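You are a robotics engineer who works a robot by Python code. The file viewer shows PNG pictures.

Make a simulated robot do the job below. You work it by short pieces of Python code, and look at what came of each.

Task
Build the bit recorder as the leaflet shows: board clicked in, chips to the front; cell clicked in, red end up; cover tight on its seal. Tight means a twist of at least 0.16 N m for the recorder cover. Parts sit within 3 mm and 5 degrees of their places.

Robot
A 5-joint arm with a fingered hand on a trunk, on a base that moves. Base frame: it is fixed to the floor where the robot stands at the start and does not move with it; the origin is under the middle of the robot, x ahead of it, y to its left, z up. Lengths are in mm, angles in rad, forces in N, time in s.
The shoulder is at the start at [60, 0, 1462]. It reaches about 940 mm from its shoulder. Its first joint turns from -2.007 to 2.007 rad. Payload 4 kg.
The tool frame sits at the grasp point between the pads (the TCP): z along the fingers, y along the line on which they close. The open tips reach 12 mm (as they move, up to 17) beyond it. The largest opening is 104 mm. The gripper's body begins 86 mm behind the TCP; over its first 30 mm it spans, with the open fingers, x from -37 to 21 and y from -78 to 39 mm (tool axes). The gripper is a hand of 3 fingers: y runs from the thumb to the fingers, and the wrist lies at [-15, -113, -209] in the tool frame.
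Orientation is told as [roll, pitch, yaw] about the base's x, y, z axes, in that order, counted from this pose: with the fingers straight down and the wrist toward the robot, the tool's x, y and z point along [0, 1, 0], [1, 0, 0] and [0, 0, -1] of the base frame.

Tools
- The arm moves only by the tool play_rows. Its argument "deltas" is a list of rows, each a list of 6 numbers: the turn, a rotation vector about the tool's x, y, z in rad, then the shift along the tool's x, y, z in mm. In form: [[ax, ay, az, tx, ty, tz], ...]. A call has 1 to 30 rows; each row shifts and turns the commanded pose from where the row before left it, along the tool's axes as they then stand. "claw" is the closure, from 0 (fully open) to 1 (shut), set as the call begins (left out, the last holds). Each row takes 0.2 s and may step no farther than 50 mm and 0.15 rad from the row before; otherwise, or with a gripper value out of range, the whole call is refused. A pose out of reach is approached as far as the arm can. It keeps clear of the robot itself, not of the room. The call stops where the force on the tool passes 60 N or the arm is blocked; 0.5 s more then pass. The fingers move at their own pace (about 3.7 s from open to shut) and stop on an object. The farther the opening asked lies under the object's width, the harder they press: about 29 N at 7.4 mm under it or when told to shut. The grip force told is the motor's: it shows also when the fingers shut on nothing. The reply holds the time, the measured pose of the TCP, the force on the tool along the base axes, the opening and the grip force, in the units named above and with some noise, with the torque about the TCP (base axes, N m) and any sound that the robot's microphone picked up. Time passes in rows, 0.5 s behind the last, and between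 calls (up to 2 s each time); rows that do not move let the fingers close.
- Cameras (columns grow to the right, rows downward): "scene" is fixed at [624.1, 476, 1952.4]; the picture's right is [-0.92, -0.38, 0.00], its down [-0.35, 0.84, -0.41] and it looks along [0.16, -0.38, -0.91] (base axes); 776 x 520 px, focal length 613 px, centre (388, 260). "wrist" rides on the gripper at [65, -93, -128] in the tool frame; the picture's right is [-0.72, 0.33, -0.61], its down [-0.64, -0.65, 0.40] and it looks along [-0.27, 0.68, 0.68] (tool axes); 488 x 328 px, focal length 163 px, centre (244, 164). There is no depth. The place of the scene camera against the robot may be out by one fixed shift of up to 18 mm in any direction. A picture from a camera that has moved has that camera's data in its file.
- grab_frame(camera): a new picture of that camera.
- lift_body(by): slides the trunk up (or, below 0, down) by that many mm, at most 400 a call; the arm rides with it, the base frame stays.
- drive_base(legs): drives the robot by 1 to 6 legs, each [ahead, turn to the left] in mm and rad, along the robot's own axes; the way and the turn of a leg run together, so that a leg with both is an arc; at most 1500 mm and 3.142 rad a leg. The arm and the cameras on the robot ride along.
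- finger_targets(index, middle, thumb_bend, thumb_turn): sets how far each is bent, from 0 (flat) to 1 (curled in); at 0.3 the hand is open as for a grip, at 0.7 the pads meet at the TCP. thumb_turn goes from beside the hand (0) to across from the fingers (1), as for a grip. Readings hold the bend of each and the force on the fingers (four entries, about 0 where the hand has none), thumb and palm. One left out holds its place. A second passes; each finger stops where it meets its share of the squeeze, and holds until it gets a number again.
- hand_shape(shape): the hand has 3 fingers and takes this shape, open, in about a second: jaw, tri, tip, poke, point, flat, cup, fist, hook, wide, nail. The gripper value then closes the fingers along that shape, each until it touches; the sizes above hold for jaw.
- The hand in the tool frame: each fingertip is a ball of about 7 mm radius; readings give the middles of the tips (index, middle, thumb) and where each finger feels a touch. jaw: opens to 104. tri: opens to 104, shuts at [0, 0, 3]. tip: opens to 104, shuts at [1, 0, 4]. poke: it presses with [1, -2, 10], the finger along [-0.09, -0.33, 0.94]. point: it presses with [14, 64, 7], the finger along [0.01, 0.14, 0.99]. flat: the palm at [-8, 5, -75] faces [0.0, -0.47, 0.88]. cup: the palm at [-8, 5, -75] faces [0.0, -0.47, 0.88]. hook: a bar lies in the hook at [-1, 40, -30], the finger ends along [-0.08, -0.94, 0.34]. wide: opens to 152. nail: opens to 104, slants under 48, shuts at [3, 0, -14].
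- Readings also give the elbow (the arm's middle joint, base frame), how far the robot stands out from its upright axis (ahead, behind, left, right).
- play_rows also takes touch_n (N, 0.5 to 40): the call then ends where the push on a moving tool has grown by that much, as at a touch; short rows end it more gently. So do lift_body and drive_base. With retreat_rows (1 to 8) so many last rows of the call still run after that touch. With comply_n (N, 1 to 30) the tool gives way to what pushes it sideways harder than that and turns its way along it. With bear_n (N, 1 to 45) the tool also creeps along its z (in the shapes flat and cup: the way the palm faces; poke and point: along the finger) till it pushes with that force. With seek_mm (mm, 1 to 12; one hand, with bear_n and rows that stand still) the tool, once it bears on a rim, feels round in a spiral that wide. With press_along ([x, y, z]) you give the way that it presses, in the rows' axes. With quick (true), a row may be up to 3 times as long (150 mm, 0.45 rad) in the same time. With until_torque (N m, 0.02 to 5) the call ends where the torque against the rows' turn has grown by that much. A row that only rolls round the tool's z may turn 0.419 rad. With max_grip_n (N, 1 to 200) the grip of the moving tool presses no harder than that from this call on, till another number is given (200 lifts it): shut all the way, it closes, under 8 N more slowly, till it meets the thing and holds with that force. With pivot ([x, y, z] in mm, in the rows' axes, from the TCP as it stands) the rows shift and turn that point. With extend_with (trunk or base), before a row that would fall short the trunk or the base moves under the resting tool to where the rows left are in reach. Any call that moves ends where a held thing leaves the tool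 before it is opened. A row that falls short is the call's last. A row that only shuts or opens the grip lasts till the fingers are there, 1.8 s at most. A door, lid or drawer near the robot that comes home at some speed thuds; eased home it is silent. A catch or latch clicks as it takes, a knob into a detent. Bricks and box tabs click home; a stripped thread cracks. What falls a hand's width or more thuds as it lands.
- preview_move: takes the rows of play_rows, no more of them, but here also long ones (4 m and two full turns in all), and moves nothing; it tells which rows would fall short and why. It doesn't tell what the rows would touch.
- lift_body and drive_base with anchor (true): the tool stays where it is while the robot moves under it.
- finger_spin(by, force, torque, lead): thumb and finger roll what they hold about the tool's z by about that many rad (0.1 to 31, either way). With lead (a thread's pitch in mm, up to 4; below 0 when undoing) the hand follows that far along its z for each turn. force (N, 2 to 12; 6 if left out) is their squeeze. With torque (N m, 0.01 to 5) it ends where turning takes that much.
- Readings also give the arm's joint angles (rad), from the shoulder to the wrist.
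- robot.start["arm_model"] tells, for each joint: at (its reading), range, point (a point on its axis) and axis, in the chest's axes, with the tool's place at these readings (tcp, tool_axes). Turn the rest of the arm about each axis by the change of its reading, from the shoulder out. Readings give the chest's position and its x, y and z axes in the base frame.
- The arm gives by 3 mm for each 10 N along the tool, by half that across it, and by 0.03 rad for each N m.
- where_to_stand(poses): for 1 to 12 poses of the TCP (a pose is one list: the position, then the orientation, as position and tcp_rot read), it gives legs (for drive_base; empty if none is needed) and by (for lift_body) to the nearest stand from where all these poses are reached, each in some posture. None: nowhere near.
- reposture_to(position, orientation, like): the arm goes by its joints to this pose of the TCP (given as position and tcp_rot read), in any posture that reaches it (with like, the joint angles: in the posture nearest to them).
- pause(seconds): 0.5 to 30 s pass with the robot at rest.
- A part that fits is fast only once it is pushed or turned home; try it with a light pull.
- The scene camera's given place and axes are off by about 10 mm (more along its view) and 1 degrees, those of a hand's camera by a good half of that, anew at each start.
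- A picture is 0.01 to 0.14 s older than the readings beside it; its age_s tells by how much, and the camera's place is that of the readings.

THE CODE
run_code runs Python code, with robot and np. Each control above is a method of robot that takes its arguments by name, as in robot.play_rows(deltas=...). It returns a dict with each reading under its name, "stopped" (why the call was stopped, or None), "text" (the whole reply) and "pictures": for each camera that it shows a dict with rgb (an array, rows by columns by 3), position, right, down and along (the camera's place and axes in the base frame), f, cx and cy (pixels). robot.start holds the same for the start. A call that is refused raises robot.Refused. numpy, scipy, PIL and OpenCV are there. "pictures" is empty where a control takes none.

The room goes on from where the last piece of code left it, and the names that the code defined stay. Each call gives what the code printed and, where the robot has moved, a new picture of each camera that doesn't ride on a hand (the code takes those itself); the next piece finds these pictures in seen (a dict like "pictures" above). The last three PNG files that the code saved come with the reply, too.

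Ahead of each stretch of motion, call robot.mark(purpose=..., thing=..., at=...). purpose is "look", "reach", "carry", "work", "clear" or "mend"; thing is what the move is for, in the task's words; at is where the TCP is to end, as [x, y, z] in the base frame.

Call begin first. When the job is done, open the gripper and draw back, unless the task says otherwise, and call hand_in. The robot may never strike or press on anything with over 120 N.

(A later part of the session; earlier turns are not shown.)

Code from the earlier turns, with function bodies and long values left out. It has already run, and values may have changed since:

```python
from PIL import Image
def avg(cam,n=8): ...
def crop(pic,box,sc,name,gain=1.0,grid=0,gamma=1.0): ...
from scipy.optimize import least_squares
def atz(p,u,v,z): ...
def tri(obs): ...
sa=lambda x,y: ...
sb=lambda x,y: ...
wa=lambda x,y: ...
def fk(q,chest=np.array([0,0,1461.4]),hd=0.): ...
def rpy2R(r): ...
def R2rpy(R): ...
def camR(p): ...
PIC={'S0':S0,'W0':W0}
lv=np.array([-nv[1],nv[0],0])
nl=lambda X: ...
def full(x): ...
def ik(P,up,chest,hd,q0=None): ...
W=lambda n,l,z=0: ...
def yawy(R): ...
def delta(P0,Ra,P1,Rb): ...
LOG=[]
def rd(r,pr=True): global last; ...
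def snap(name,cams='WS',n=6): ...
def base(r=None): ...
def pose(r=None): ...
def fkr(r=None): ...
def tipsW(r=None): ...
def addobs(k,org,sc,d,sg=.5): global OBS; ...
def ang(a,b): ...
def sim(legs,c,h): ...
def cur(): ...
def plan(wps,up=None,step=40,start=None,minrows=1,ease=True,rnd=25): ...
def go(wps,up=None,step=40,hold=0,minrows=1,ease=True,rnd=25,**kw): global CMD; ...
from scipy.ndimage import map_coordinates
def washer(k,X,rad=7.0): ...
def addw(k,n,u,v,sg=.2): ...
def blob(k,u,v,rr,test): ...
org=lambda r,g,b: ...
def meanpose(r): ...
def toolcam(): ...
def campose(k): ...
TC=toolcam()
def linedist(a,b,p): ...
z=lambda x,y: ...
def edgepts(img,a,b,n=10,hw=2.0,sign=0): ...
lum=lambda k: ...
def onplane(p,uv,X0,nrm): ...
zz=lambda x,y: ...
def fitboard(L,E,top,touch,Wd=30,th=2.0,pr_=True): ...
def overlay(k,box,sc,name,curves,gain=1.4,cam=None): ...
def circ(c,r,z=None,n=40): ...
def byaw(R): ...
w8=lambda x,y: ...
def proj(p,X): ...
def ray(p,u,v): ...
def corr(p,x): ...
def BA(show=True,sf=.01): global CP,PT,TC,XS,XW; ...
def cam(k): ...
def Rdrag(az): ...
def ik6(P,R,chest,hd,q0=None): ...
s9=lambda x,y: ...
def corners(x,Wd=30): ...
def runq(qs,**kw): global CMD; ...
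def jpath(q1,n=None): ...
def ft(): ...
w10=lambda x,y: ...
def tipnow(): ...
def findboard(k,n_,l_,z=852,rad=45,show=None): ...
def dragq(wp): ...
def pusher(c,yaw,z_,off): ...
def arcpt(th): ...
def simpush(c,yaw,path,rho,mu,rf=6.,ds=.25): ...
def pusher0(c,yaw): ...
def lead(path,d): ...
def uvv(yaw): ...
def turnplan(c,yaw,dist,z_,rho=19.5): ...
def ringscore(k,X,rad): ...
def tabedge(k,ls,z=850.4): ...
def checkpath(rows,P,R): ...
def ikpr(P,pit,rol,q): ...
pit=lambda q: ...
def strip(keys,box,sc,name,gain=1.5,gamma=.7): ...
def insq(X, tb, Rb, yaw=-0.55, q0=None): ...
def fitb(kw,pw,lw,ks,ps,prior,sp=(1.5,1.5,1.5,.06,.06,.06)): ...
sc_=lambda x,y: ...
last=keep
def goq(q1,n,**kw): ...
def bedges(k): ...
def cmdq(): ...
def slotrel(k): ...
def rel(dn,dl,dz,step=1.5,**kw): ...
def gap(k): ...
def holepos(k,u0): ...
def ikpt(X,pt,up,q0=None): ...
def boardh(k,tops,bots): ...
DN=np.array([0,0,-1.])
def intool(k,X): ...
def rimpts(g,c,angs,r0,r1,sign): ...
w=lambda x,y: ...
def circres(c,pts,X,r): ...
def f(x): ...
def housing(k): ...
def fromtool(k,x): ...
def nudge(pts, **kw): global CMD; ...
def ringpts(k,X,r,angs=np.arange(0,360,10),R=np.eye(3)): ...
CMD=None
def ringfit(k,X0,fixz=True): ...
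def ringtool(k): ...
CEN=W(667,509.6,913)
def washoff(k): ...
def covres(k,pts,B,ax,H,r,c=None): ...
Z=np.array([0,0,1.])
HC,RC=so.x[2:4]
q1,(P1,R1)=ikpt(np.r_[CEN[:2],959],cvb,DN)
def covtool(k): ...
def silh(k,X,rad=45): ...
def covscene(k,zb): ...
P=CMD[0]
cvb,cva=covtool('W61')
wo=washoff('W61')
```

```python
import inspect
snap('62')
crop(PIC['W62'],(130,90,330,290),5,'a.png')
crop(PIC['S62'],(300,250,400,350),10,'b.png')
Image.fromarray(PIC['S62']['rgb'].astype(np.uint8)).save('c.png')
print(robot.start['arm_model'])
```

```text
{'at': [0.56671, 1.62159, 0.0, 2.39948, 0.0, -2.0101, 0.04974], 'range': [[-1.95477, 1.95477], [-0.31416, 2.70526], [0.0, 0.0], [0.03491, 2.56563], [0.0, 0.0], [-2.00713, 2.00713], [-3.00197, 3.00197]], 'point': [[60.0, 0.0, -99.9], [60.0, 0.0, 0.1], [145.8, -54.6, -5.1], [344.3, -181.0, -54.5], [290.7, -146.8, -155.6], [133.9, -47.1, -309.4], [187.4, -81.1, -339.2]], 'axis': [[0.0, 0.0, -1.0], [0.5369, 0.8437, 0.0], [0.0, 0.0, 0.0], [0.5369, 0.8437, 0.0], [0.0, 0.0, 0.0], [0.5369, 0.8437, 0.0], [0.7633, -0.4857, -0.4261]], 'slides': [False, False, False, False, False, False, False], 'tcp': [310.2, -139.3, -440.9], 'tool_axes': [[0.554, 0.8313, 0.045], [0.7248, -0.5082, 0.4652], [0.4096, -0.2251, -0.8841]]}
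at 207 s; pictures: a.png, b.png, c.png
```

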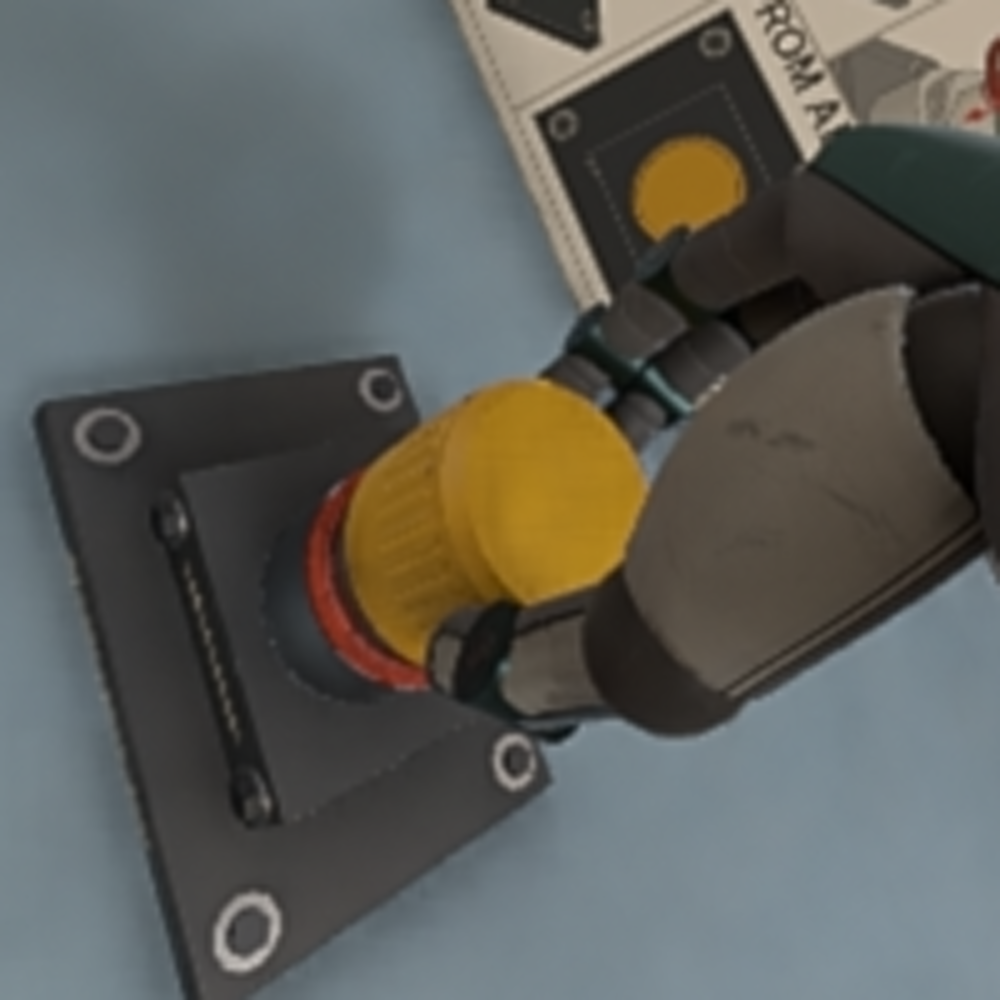

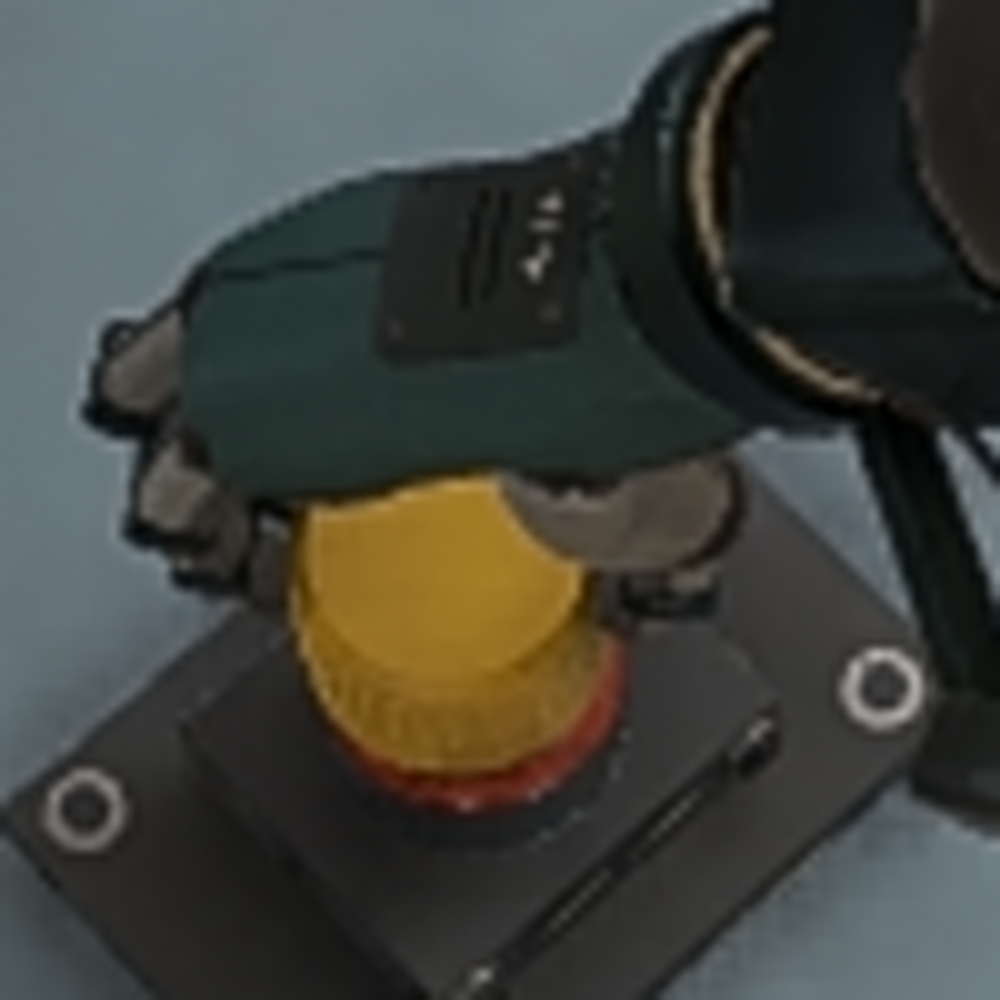

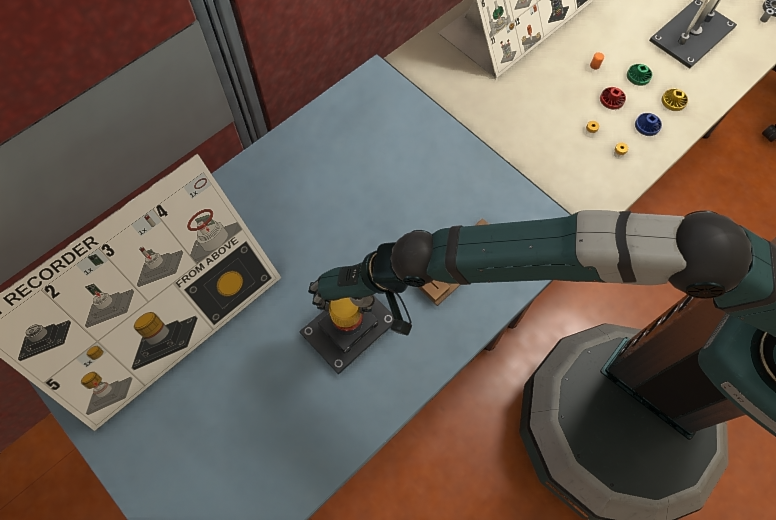

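```python
P0=CMD[0].copy()
robot.mark(purpose='carry',thing='cover',at=(P0+W(-1.2,-.7,-12)).tolist())
r=go([P0+W(-1.2,-.7,-2),P0+W(-1.2,-.7,-15)],step=1.0,ease=False,rnd=1,touch_n=3)
ft();print(r['text'])
snap('63')
crop(PIC['W63'],(170,150,280,250),9,'a.png')
crop(PIC['S63'],(315,275,385,345),14,'b.png')
```

```text
t 209.0 stop stopped in row 8: the force on the tool changed by as much as was asked; the commanded pose now lies on the row's line, as far along as the tool got P [816.3 194.3 956. ] nl [666.7 509.5 956. ] rot [-0.001, -0.003, 0.221] F [0.1, -0.4, -1.0] M [-0.02, 0.06, 0.01] w 46.9 gf 7.2
  extra {'touch': [[5.7, 25.5, 3.8], [-7.9, 25.9, 3.0], [0.0, -27.0, 3.4]], "joints allow a turn about the tool's z of": [0.0, 0.0], 'stopped in row 8': "the force on the tool changed by as much as was asked; the commanded pose now lies on the row's line, as far along as the tool got"}
  rows 16 aim [818.395 193.344 946.   ] err [-1.003  0.687  9.562] rot err [ 0.001 -0.004  0.001] chest z 1108.8
[[6.3, 29.3, 4.3], [-11.1, 28.8, 3.0], [0.6, -31.9, 3.3]] [0.52, 0.53, 0.53, 1.0] lev [ 21.067  19.729 -16.562] hz [ 20.812  21.195 -27.463] ff [4.5, 2.7, 0.1, 0.0, 6.8, 0.0] [array([686.5, 532.1, 951.8]), array([696.4, 517.8, 953.1]), array([640.8, 491. , 952.6])]
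time_s: 209.0
position: [816.3, 194.3, 956.0]
tcp_rot: [-0.001, -0.003, 0.221]
contact_force: [0.1, -0.4, -1.0]
moment: [-0.02, 0.06, 0.01]
gripper_width: 46.9
gripper_force: 7.2
shape: jaw
bend: [0.52, 0.53, 0.53, 1.0]
finger forces: [4.5, 2.7, 0.1, 0.0, 6.8, 0.0]
fingertips: [[6.3, 29.3, 4.3], [-11.1, 28.8, 3.0], [0.6, -31.9, 3.3]]
touch: [[5.7, 25.5, 3.8], [-7.9, 25.9, 3.0], [0.0, -27.0, 3.4]]
joint angles: [1.019, 0.867, 0.0, 1.201, 0.0, 0.422, 0.0]
elbow: [389.4, 83.2, 1305.1]
joints allow a turn about the tool's z of: [0.0, 0.0]
trunk travel left (down, up): [-624.0, 366.0]
robot x, y, heading: [89.1, -35.9, 1.245]
stands out: [497.0, 286.0, 326.0, 677.0]
chest position: [92.8, -37.0, 1108.8]
chest axes: [[0.3249, 0.9458, -0.0001], [-0.9458, 0.3249, 0.0003], [0.0003, 0.0, 1.0]]
stopped in row 8: the force on the tool changed by as much as was asked; the commanded pose now lies on the row's line, as far along as the tool got
at 209 s; pictures: scene, a.png, b.png
```

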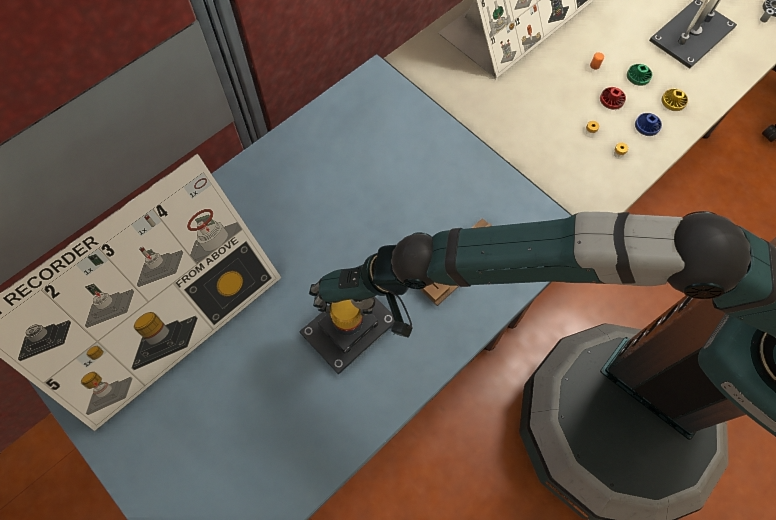

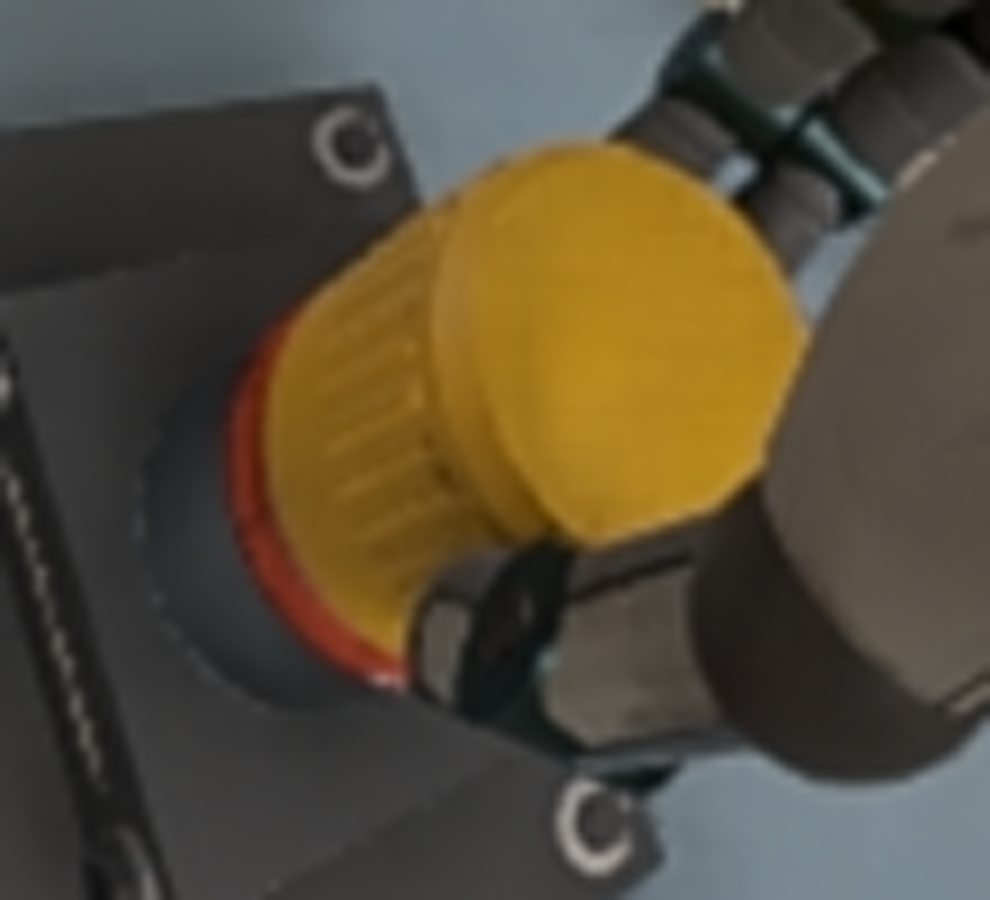

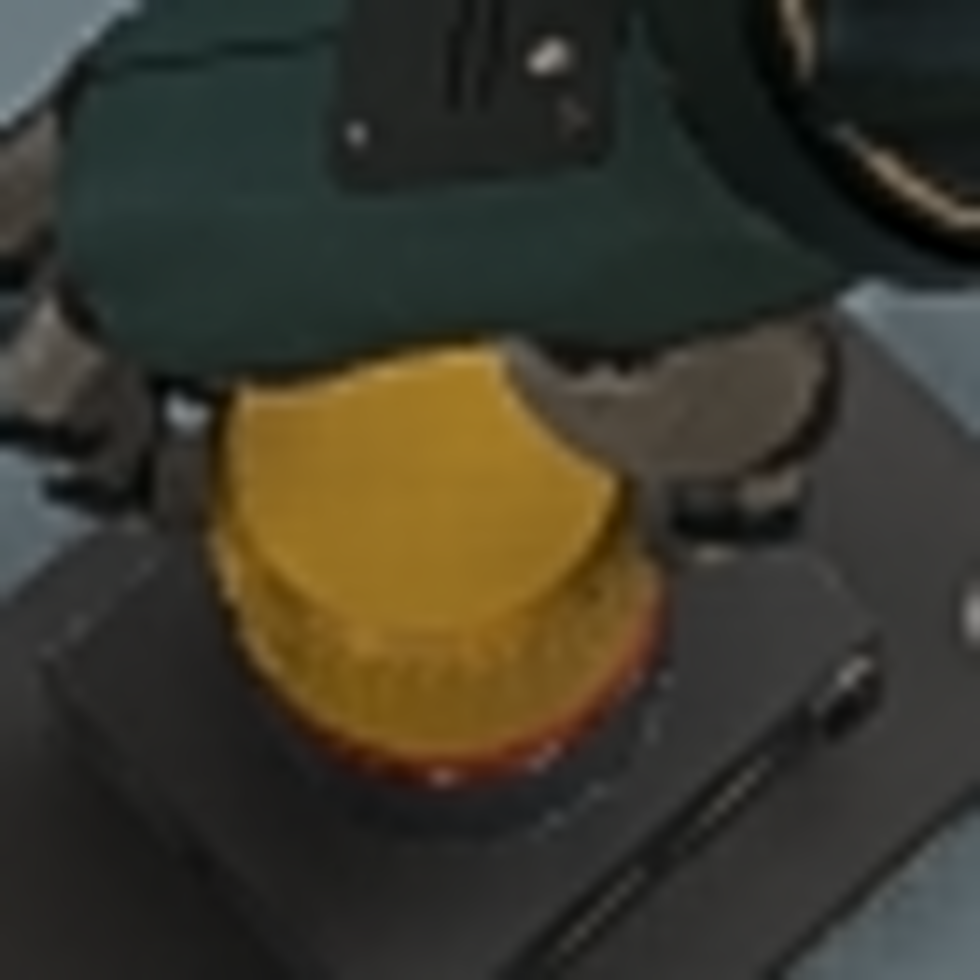

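```python
for k in ('62','63'):
    o=washoff('W'+k);print('off',nl(o))
    c,ax=covtool('W'+k)
    X=fromtool('W'+k,c) if 'k' in inspect.signature(fromtool).parameters else None
    print(X if X is None else nl(X-o-CEN))
    covscene('S'+k,930 if k=='62' else 924.5)
```

```text
w_fl 6.26 1.74 [-0.9 -0.5  0. ]
w_fr 6.34 1.96 [-0.4 -0.2  0. ]
w_nr 6.33 1.94 [-0.5 -0.4  0. ]
w_nl 6.31 1.8 [-0.5 -0.6  0. ]
off [-0.6 -0.4  0. ]
W62 35 36.528798632289444 [ 1.716 -1.816 30.919] [-1.196 -1.32 ] sd [0.215 0.517 0.48  0.014 0.035]
[ 0.8  1.  17.9]
S62 29 14.176418034213256 [ 1.1  0.9 17. ]
w_fl 6.19 1.61 [-1.6 -0.3  0. ]
w_fr 5.95 1.25 [-1.8  0.   0. ]
w_nr 6.25 1.89 [-0.9  0.2  0. ]
w_nl 6.29 1.76 [-1.1 -0.4  0. ]
off [-1.2 -0.1  0. ]
W63 35 39.88264030546104 [ 1.095 -1.303 31.292] [-0.115 -1.51 ] sd [0.218 0.557 0.521 0.014 0.037]
[ 0.   1.1 10.8]
S63 29 12.971806695706713 [-0.9  0.9 11.5]
at 209 s; pictures: none, as the robot has not moved
```

```python
r=nudge([(0.3,-1.0,0),(0,0,-.3)]+[(0,0,-.7)]*11,touch_n=4)
ft()
snap('64')
k='64';o=washoff('W'+k);print('off',nl(o));c,ax=covtool('W'+k);print(nl(fromtool('W'+k,c)-o-CEN));covscene('S'+k,last['position'][2]-31.5)
crop(PIC['W64'],(170,150,280,250),9,'a.png')
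crop(PIC['S64'],(315,275,385,345),14,'b.png')
```

```text
t 210.9 stop stopped in row 7: the force on the tool changed by as much as was asked; the commanded pose now lies on the row's line, as far along as the tool got P [818.  194.3 955.6] nl [668.3 510.2 955.6] rot [-0.002, -0.006, 0.223] F [-0.8, 2.4, 0.8] M [0.0, 0.03, 0.07] w 46.6 gf 6.8
  extra {'touch': [[5.2, 25.1, 3.7], [-8.3, 24.8, 3.3], [0.2, -26.5, 2.3]], "joints allow a turn about the tool's z of": [0.0, 0.0], 'stopped in row 7': "the force on the tool changed by as much as was asked; the commanded pose now lies on the row's line, as far along as the tool got"}
[[6.3, 29.3, 4.3], [-11.1, 28.8, 3.0], [0.6, -31.9, 3.3]] [0.52, 0.54, 0.52, 1.0] lev [ 21.067  19.729 -16.562] hz [ 20.812  21.195 -27.463] ff [4.7, 2.1, 0.0, 0.0, 7.4, 0.0] [array([688. , 532.8, 951.5]), array([698. , 518.6, 952.8]), array([642.4, 491.6, 952.1])]
w_fl 6.34 1.67 [-0.4 -0.8  0. ]
w_fr 5.94 1.24 [-1.1 -1.   0. ]
w_nr 6.33 1.94 [-0.5 -0.6  0. ]
w_nl 6.31 1.75 [-0.3 -0.8  0. ]
off [-0.4 -0.7  0. ]
W64 36 68.3888760390956 [ 1.919 -1.434 31.131] [ 0.133 -1.513] sd [0.217 0.552 0.572 0.014 0.038]
[-0.5  0.8 11.4]
S64 29 8.869106850116015 [-0.9  0.8 11.1]
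at 211 s; pictures: scene, a.png, b.png
```

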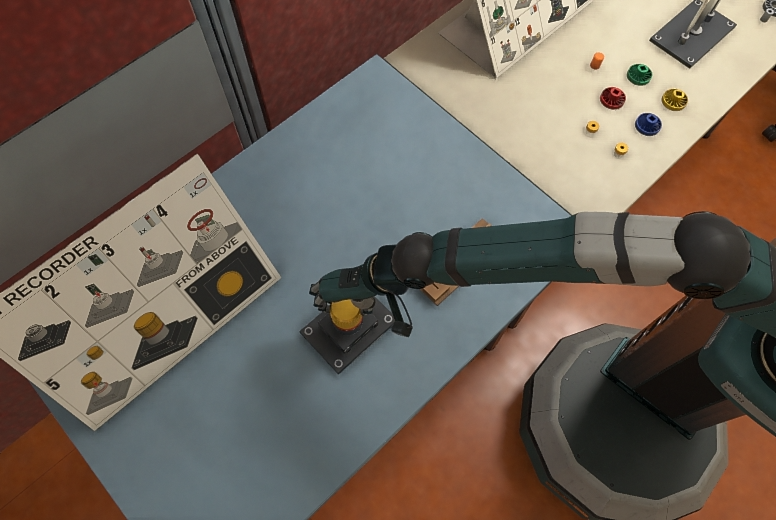

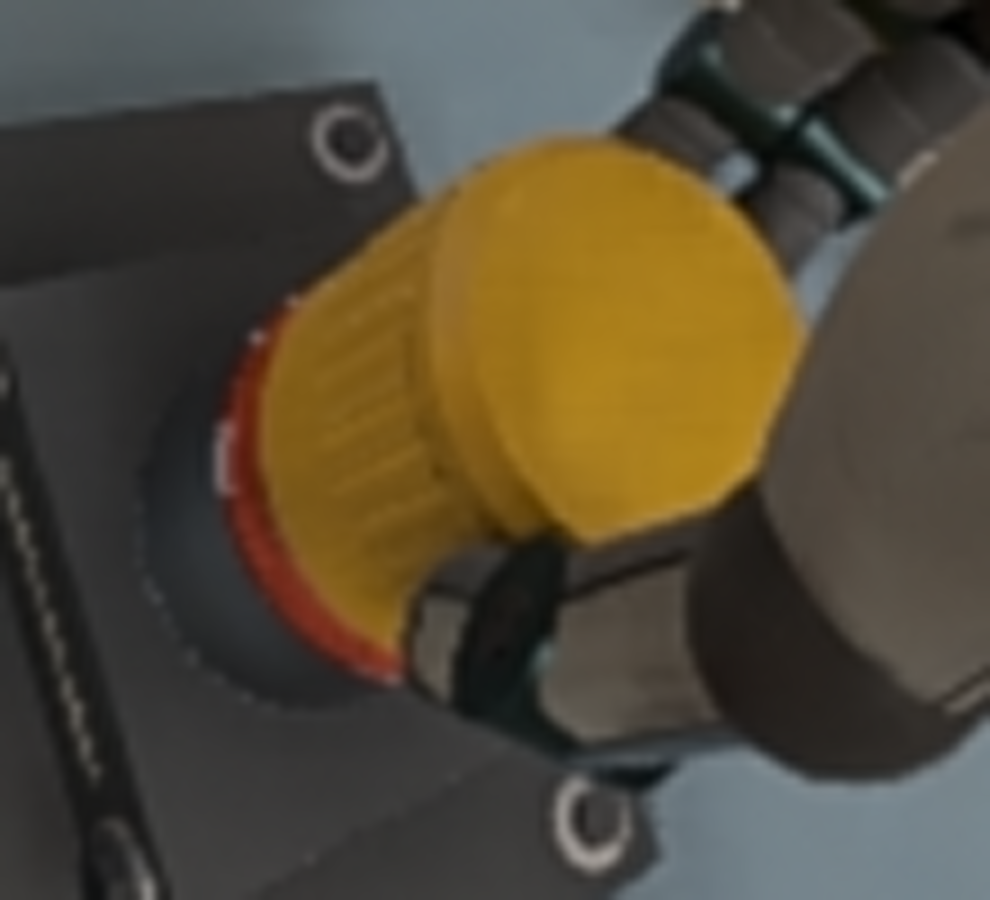

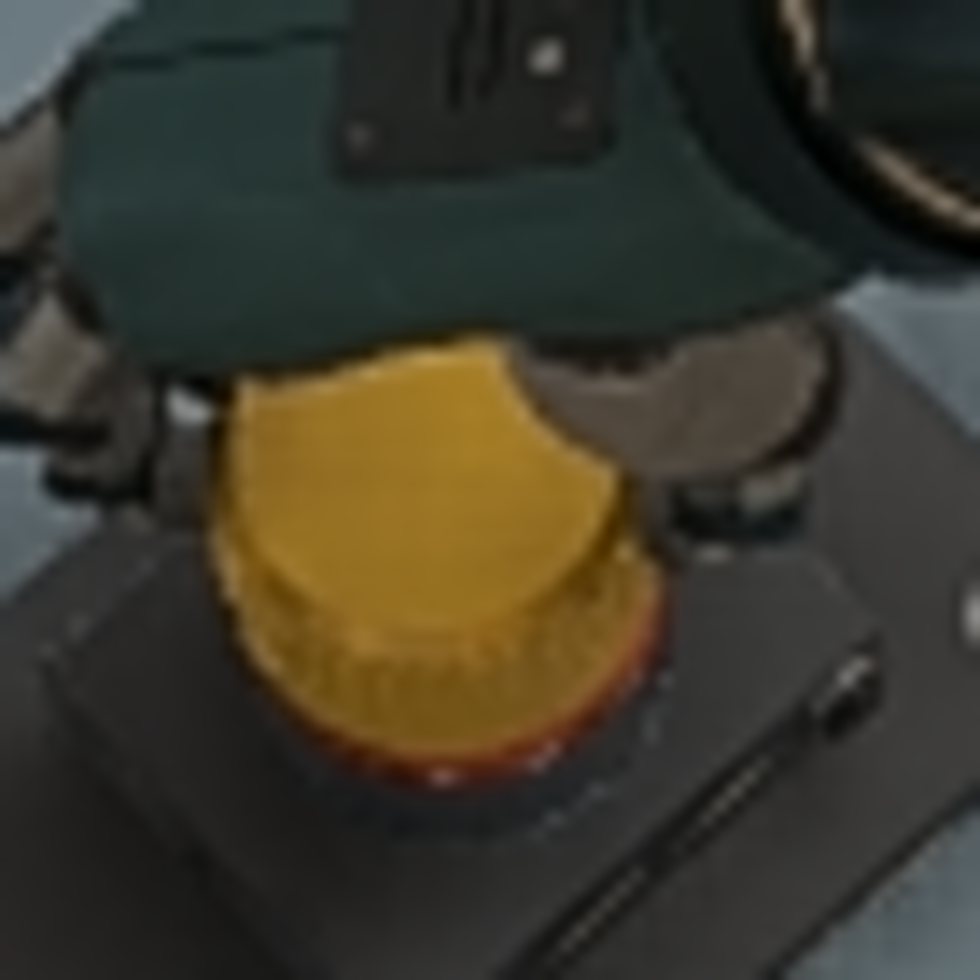

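```python
robot.mark(purpose='work',thing='cover',at=cur()[0].tolist())
r=rd(robot.hand_shape(shape='tip'));ft()
snap('65')
k='65';o=washoff('W'+k);print('off',nl(o));c,ax=covtool('W'+k);print(nl(fromtool('W'+k,c)-o-CEN));covscene('S'+k,924.2)
crop(PIC['W65'],(150,110,310,290),5,'a.png')
crop(PIC['S65'],(315,275,385,345),14,'b.png')
```

```text
t 211.8 stop None P [829.2 183.4 945. ] nl [682.9 504.8 945. ] rot [0.008, 0.01, 0.204] F [32.1, -21.7, -17.4] M [0.56, 0.53, -0.04] w 89.8 gf 0.0
  extra {'touch': [None, [-8.0, 6.6, -14.7], None]}
[[1.6, 55.4, 2.8], [-11.3, 13.3, -18.7], [0.1, -56.0, 1.7]] [0.33, 0.75, 0.35, 0.98] lev [ 35.576  -6.93  -32.344] hz [ 42.56   21.876 -45.747] ff [0.1, 177.6, 0.1, 0.1, 0.0, 0.0] [array([726.9, 538.4, 941.7]), array([700.5, 503.4, 963.5]), array([637.4, 472.2, 943.9])]
w_fl 6.39 1.58 [ 0.1 -0.9  0. ]
w_fr 7.86 0.87 [1.6 3.3 0. ]
w_nr 6.14 1.42 [-0.3 -1.   0. ]
w_nl 6.16 1.62 [-0.5 -1.   0. ]
off [-0.3 -1.   0. ]
W65 40 189.2187051227636 [ 11.351 -14.1    15.232] [2.722 0.229] sd [0.159 0.33  0.596 0.01  0.033]
[-0.4  0.8  9.3]
S65 29 4.6751641397175705 [-0.9  0.9 11.2]
at 215 s; pictures: scene, a.png, b.png
```

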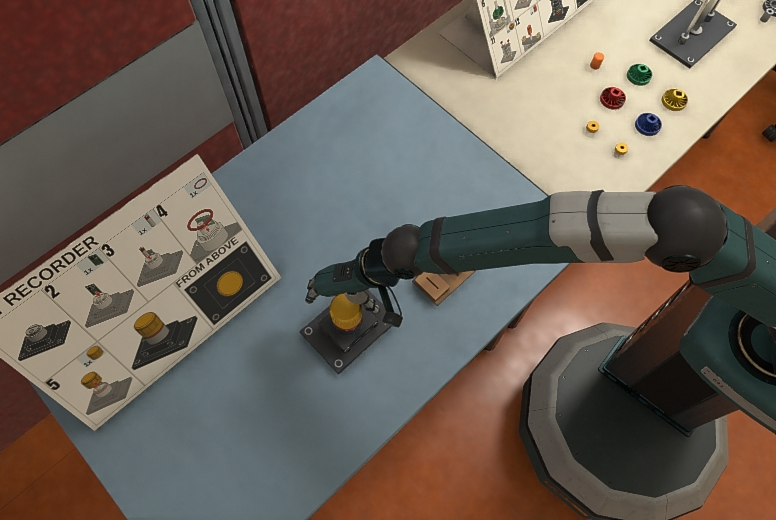

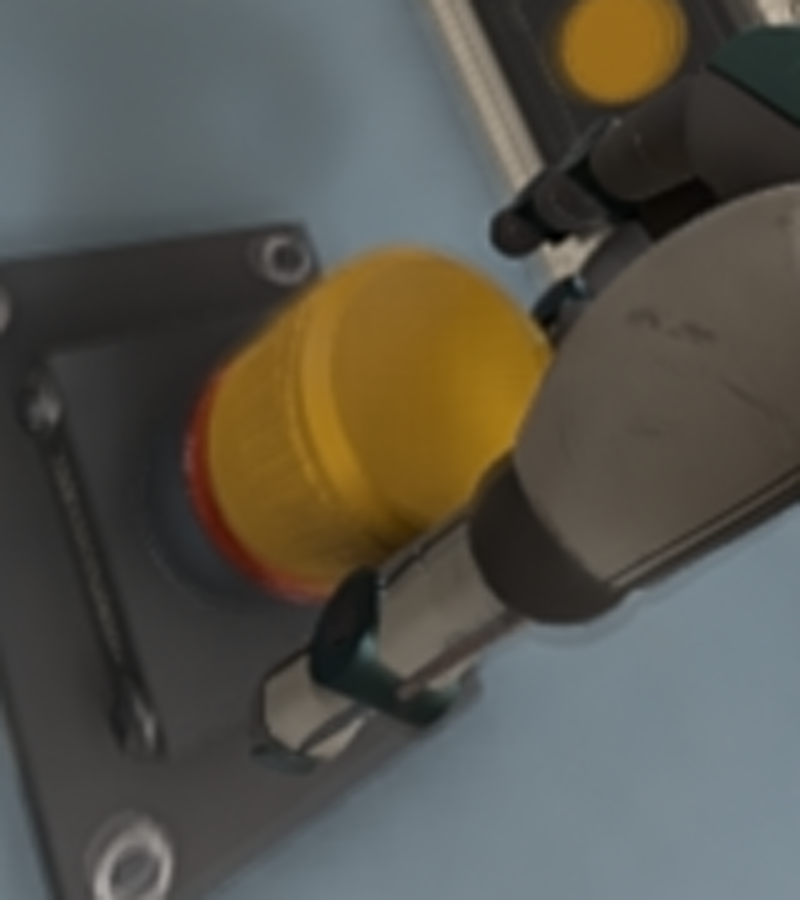

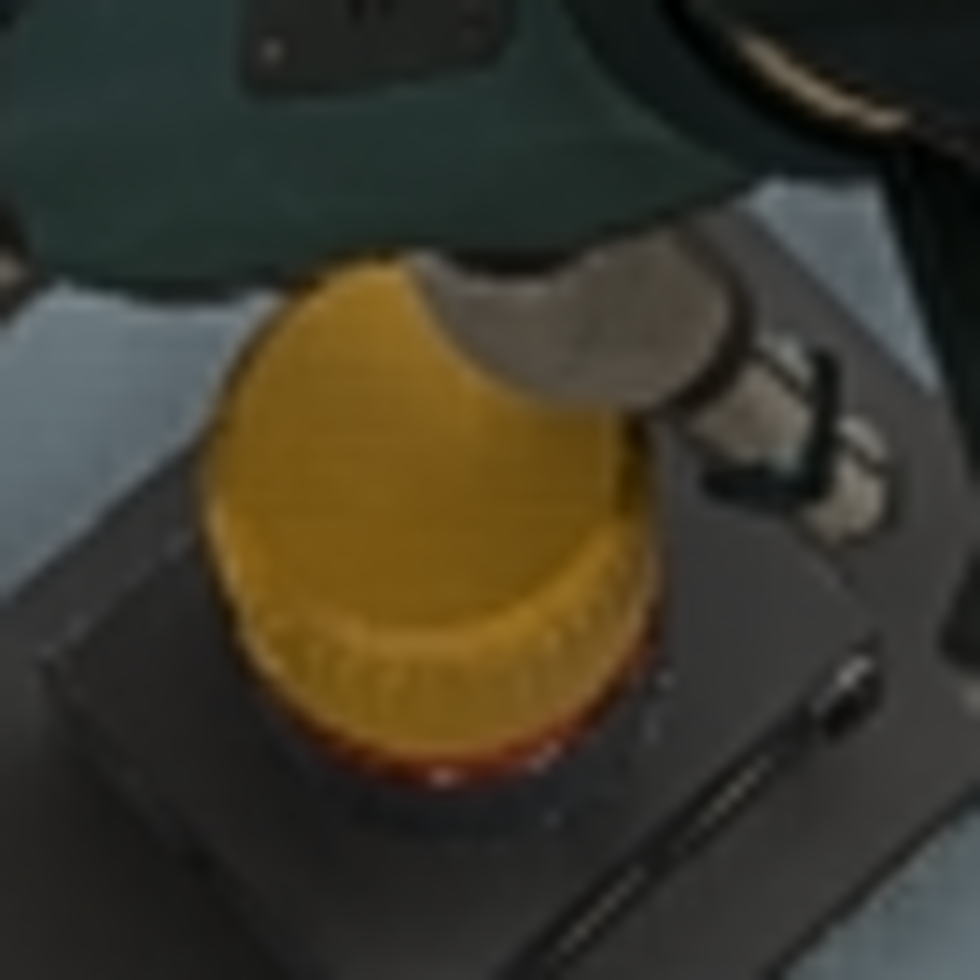

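```python
robot.mark(purpose='mend',thing='cover',at=W(668,509.6,956).tolist())
r=rd(robot.hand_shape(shape='jaw'));ft();print(r['text'])
```

```text
t 215.8 stop None P [813.8 190.2 966.7] nl [666.1 504.8 966.7] rot [0.0, -0.002, 0.219] F [-11.4, -2.3, 22.3] M [-0.15, -0.17, 0.01] w 90.0 gf 0.0
  extra {'touch': [None, [-8.2, 26.5, 6.8], None]}
[[5.1, 58.2, 3.2], [-12.0, 27.7, -1.3], [0.0, -60.4, 1.1]] [0.31, 0.56, 0.3, 0.97] lev [ 37.581  15.633 -35.471] hz [ 44.555  22.905 -48.9  ] ff [0.0, 329.6, 0.0, 0.1, 0.0, 0.1] [array([709.8, 543.5, 963.6]), array([695.5, 511.6, 968.1]), array([617.6, 468.8, 965.5])]
time_s: 215.8
position: [813.8, 190.2, 966.7]
tcp_rot: [0.0, -0.002, 0.219]
contact_force: [-11.4, -2.3, 22.3]
moment: [-0.15, -0.17, 0.01]
gripper_width: 90.0
gripper_force: 0.0
shape: jaw
bend: [0.31, 0.56, 0.3, 0.97]
finger forces: [0.0, 329.6, 0.0, 0.1, 0.0, 0.1]
fingertips: [[5.1, 58.2, 3.2], [-12.0, 27.7, -1.3], [0.0, -60.4, 1.1]]
touch: [-, [-8.2, 26.5, 6.8], -]
joint angles: [1.025, 0.848, 0.0, 1.213, 0.0, 0.435, -0.002]
elbow: [383.9, 80.7, 1308.7]
trunk travel left (down, up): [-624.0, 366.0]
robot x, y, heading: [89.2, -36.0, 1.248]
stands out: [492.0, 286.0, 326.0, 679.0]
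chest position: [91.4, -39.1, 1111.4]
chest axes: [[0.3228, 0.9465, 0.0021], [-0.9465, 0.3228, 0.0002], [-0.0005, -0.0021, 1.0]]
at 216 s; pictures: scene
```

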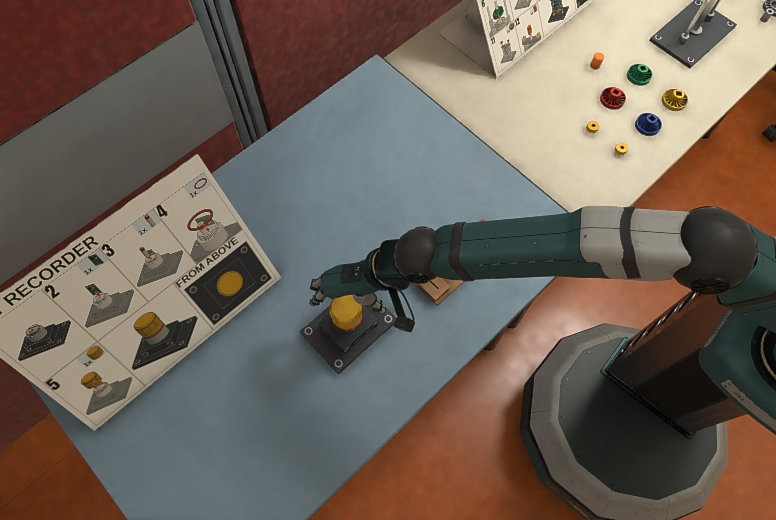

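```python
g=robot.grab_frame(camera='wrist');print(g['text'])
crop(g['pictures']['wrist'],(150,110,310,290),5,'a.png')
crop(seen['scene'],(300,260,400,360),10,'b.png')
```

```text
taken
at 218 s; pictures: a.png, b.png
```

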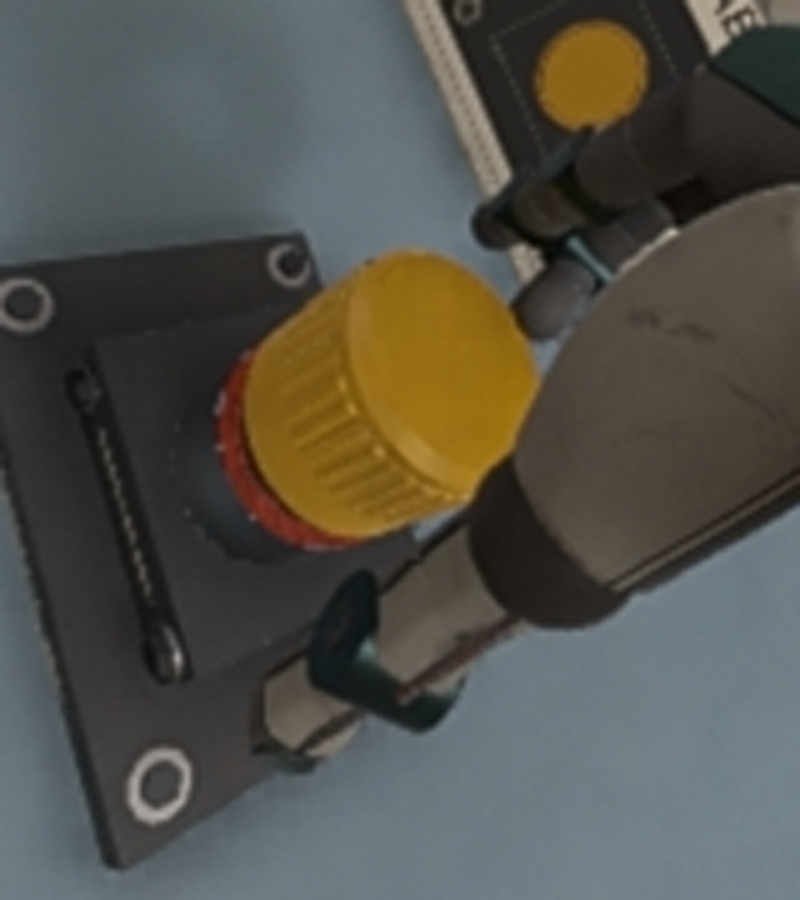

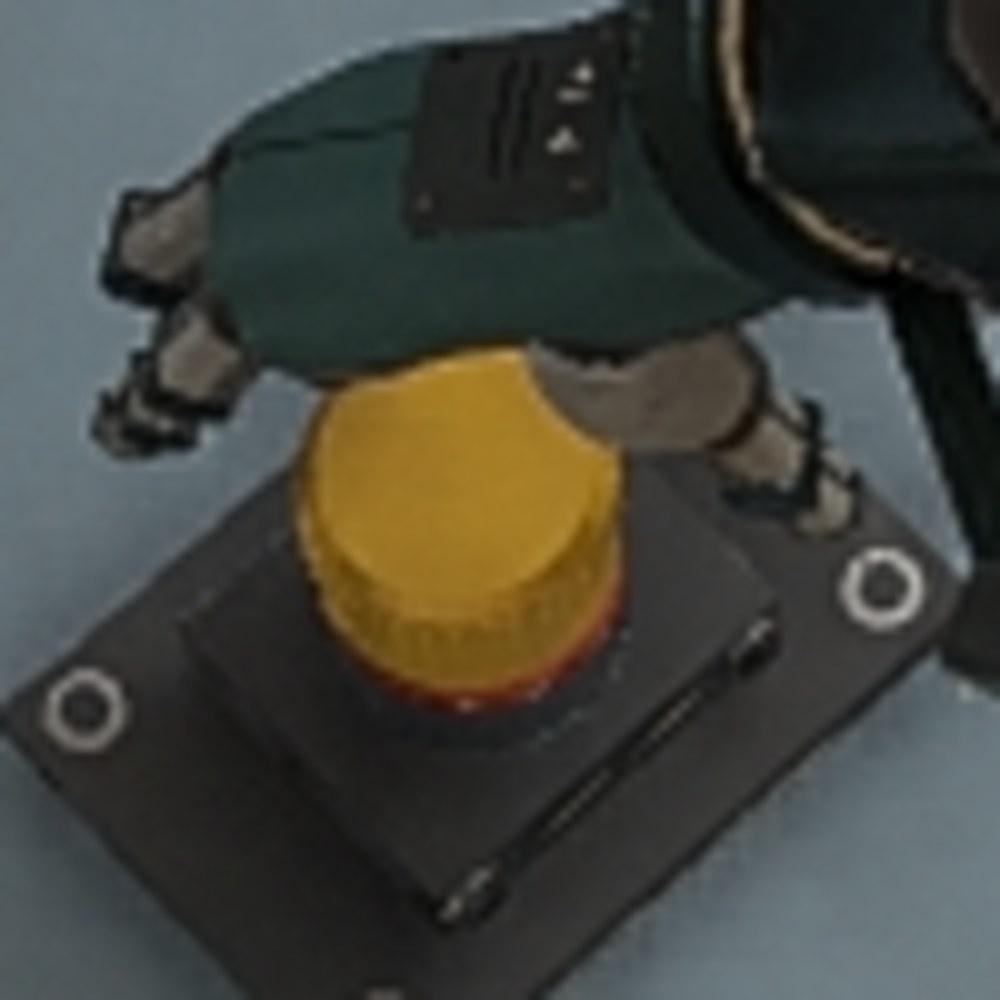

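```python
r=rd(robot.pause(seconds=0.5));ft();print(r['text'])
snap('66')
k='66';o=washoff('W'+k);print('off',nl(o));covscene('S'+k,924.2)
crop(PIC['W66'],(150,110,310,290),5,'a.png')
crop(PIC['S66'],(315,275,385,345),14,'b.png')
```

```text
t 220.5 stop None P [813.8 189.6 962.5] nl [666.3 504.2 962.5] rot [-0.003, 0.001, 0.22] F [-19.0, -9.3, 12.5] M [-0.09, 0.23, 0.03] w 87.9 gf 0.1
  extra {'mean force': [-19.13, -9.84, 11.79], 'touch': [None, [-5.4, 33.8, 2.6], None]}
[[6.0, 57.2, 2.3], [-10.9, 36.6, -3.7], [0.0, -60.4, 1.1]] [0.31, 0.52, 0.33, 0.97] lev [ 36.26   19.072 -35.471] hz [ 44.298  31.457 -48.9  ] ff [0.0, 546.9, 0.0, 0.1, 0.0, 0.0] [array([708.7, 543.1, 960.1]), array([702.2, 517.3, 966.2]), array([617.8, 468.2, 961.5])]
time_s: 220.5
position: [813.8, 189.6, 962.5]
tcp_rot: [-0.003, 0.001, 0.22]
contact_force: [-19.0, -9.3, 12.5]
mean force: [-19.13, -9.84, 11.79]
moment: [-0.09, 0.23, 0.03]
gripper_width: 87.9
gripper_force: 0.1
shape: jaw
bend: [0.31, 0.52, 0.33, 0.97]
finger forces: [0.0, 546.9, 0.0, 0.1, 0.0, 0.0]
fingertips: [[6.0, 57.2, 2.3], [-10.9, 36.6, -3.7], [0.0, -60.4, 1.1]]
touch: [-, [-5.4, 33.8, 2.6], -]
joint angles: [1.023, 0.857, 0.0, 1.21, 0.0, 0.435, -0.005]
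elbow: [387.4, 81.3, 1305.1]
trunk travel left (down, up): [-624.0, 366.0]
robot x, y, heading: [89.2, -35.9, 1.245]
stands out: [492.0, 286.0, 326.0, 680.0]
chest position: [89.4, -38.8, 1110.3]
chest axes: [[0.3249, 0.9457, 0.0023], [-0.9457, 0.3249, -0.0025], [-0.0031, -0.0013, 1.0]]
w_fl 6.37 1.95 [-1.1 -0.6  0. ]
w_fr -0.0 1.0 [-11.8 -10.5   0. ]
w_nr 6.27 1.9 [-1.  -0.5  0. ]
w_nl 6.24 1.79 [-0.9 -0.7  0. ]
off [-1.  -0.6  0. ]
S66 29 15.250283624331368 [-0.1  0.6 11.2]
at 223 s; pictures: scene, a.png, b.png
```

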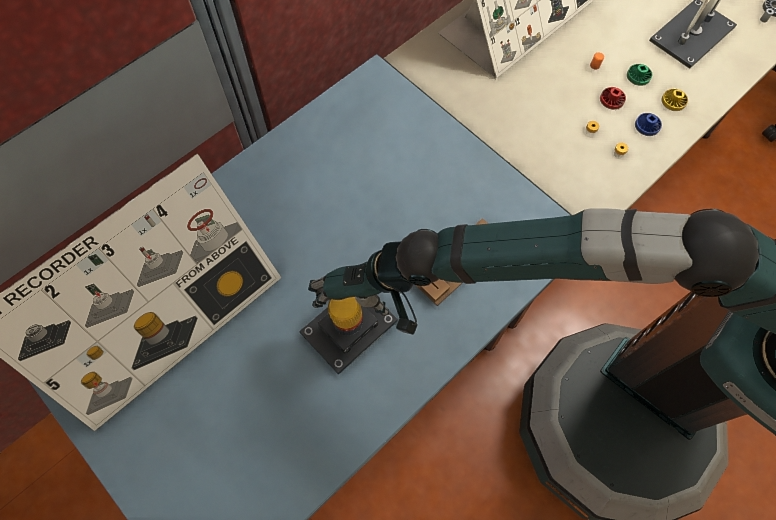

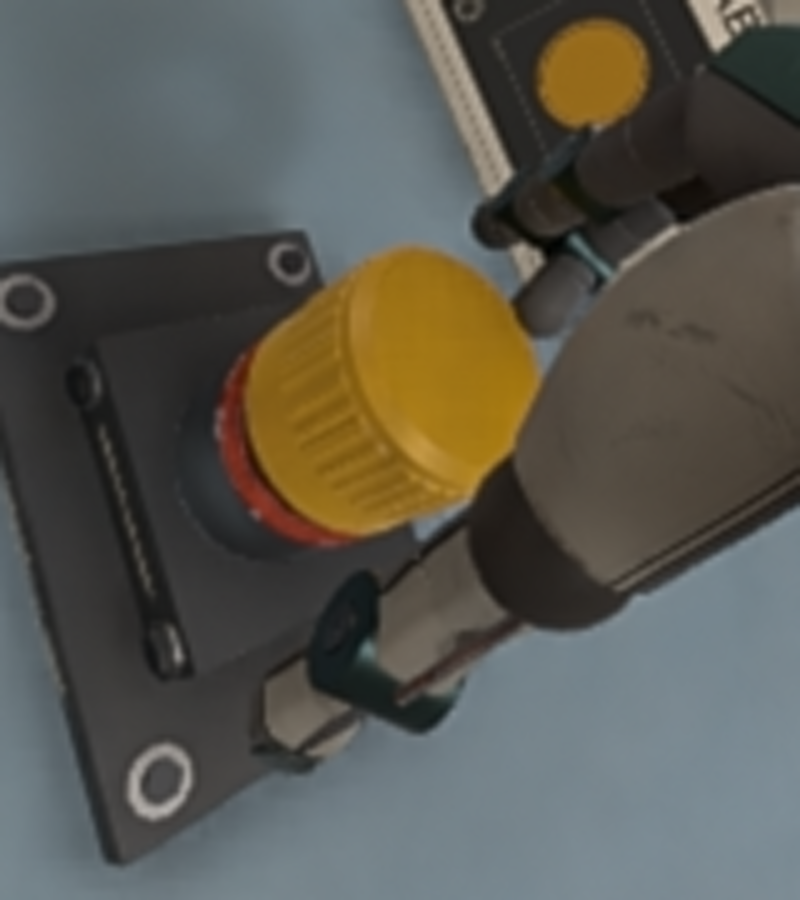

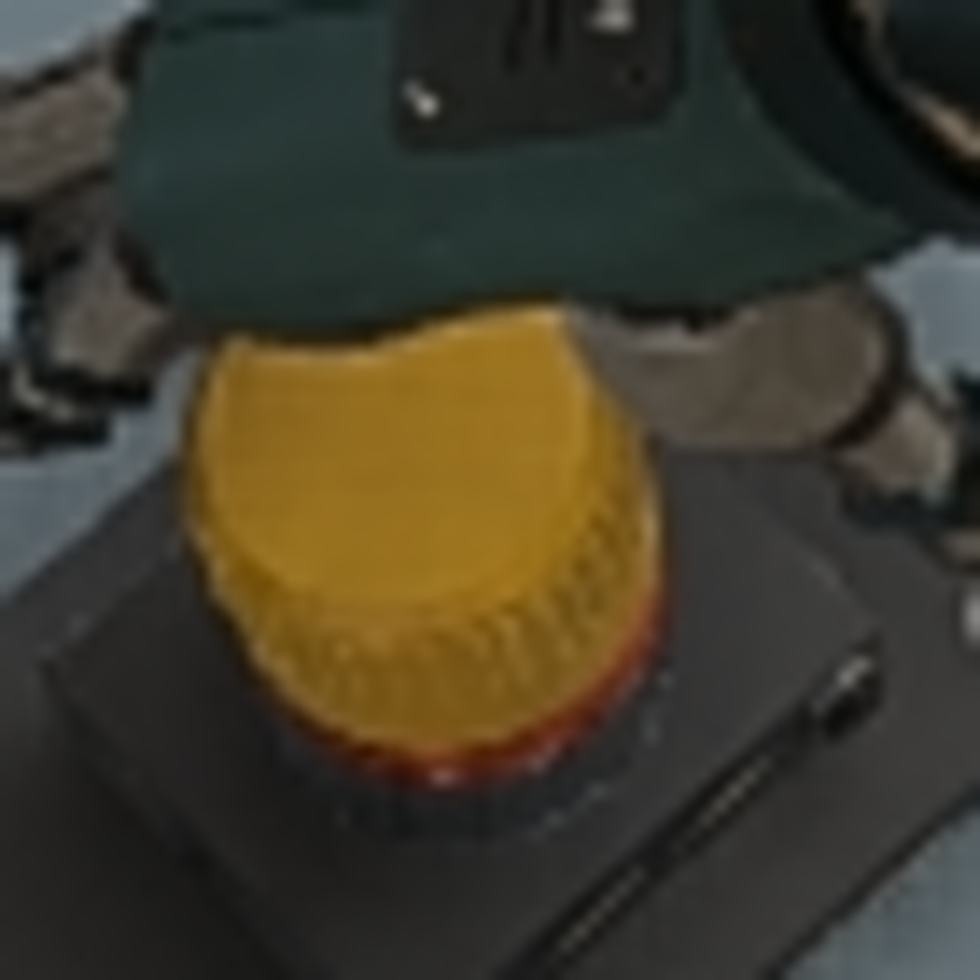

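```python
snap('67',n=10)
crop(PIC['W67'],(230,125,300,195),14,'a.png',gain=2.2,grid=10)
crop(PIC['S67'],(295,260,375,340),12,'b.png',gain=1.8,grid=10)
print(TC)
for p in last['fingertips']+[last['touch'][1]]: print(p,proj(TC,np.array(p)))
c,ax=covtool('W67');print(c,ax)
for r_ in LOG[-6:]: print(r_['fingertips'],r_['bend'])
```

```text
{'position': array([  61.148,  -94.768, -126.897]), 'right': array([-0.711,  0.323, -0.625]), 'down': array([-0.645, -0.653,  0.397]), 'along': array([-0.28 ,  0.685,  0.672]), 'f': np.float64(163.32894060564936), 'cx': 244, 'cy': 164, 'k1': np.float64(-0.0002565081412110702)}
[6.0, 57.2, 2.3] [249.895 154.165]
[-10.9, 36.6, -3.7] [258.018 172.078]
[0.0, -60.4, 1.1] [211.176 251.319]
[-5.4, 33.8, 2.6] [250.587 172.702]
W67 37 31.852455603008053 [ 5.109  5.483 35.48 ] [-1.131  5.909] sd [0.332 1.131 0.769 0.016 0.049]
[ 5.109  5.483 35.48 ] [-0.02   0.103 -0.995]
[[6.3, 29.3, 4.3], [-11.3, 28.4, 4.1], [-0.3, -33.6, 3.6]] [0.52, 0.53, 0.53, 1.0]
[[6.3, 29.3, 4.3], [-11.1, 28.8, 3.0], [0.6, -31.9, 3.3]] [0.52, 0.53, 0.53, 1.0]
[[6.3, 29.3, 4.3], [-11.1, 28.8, 3.0], [0.6, -31.9, 3.3]] [0.52, 0.54, 0.52, 1.0]
[[1.6, 55.4, 2.8], [-11.3, 13.3, -18.7], [0.1, -56.0, 1.7]] [0.33, 0.75, 0.35, 0.98]
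[[5.1, 58.2, 3.2], [-12.0, 27.7, -1.3], [0.0, -60.4, 1.1]] [0.31, 0.56, 0.3, 0.97]
[[6.0, 57.2, 2.3], [-10.9, 36.6, -3.7], [0.0, -60.4, 1.1]] [0.31, 0.52, 0.33, 0.97]
at 230 s; pictures: a.png, b.png
```

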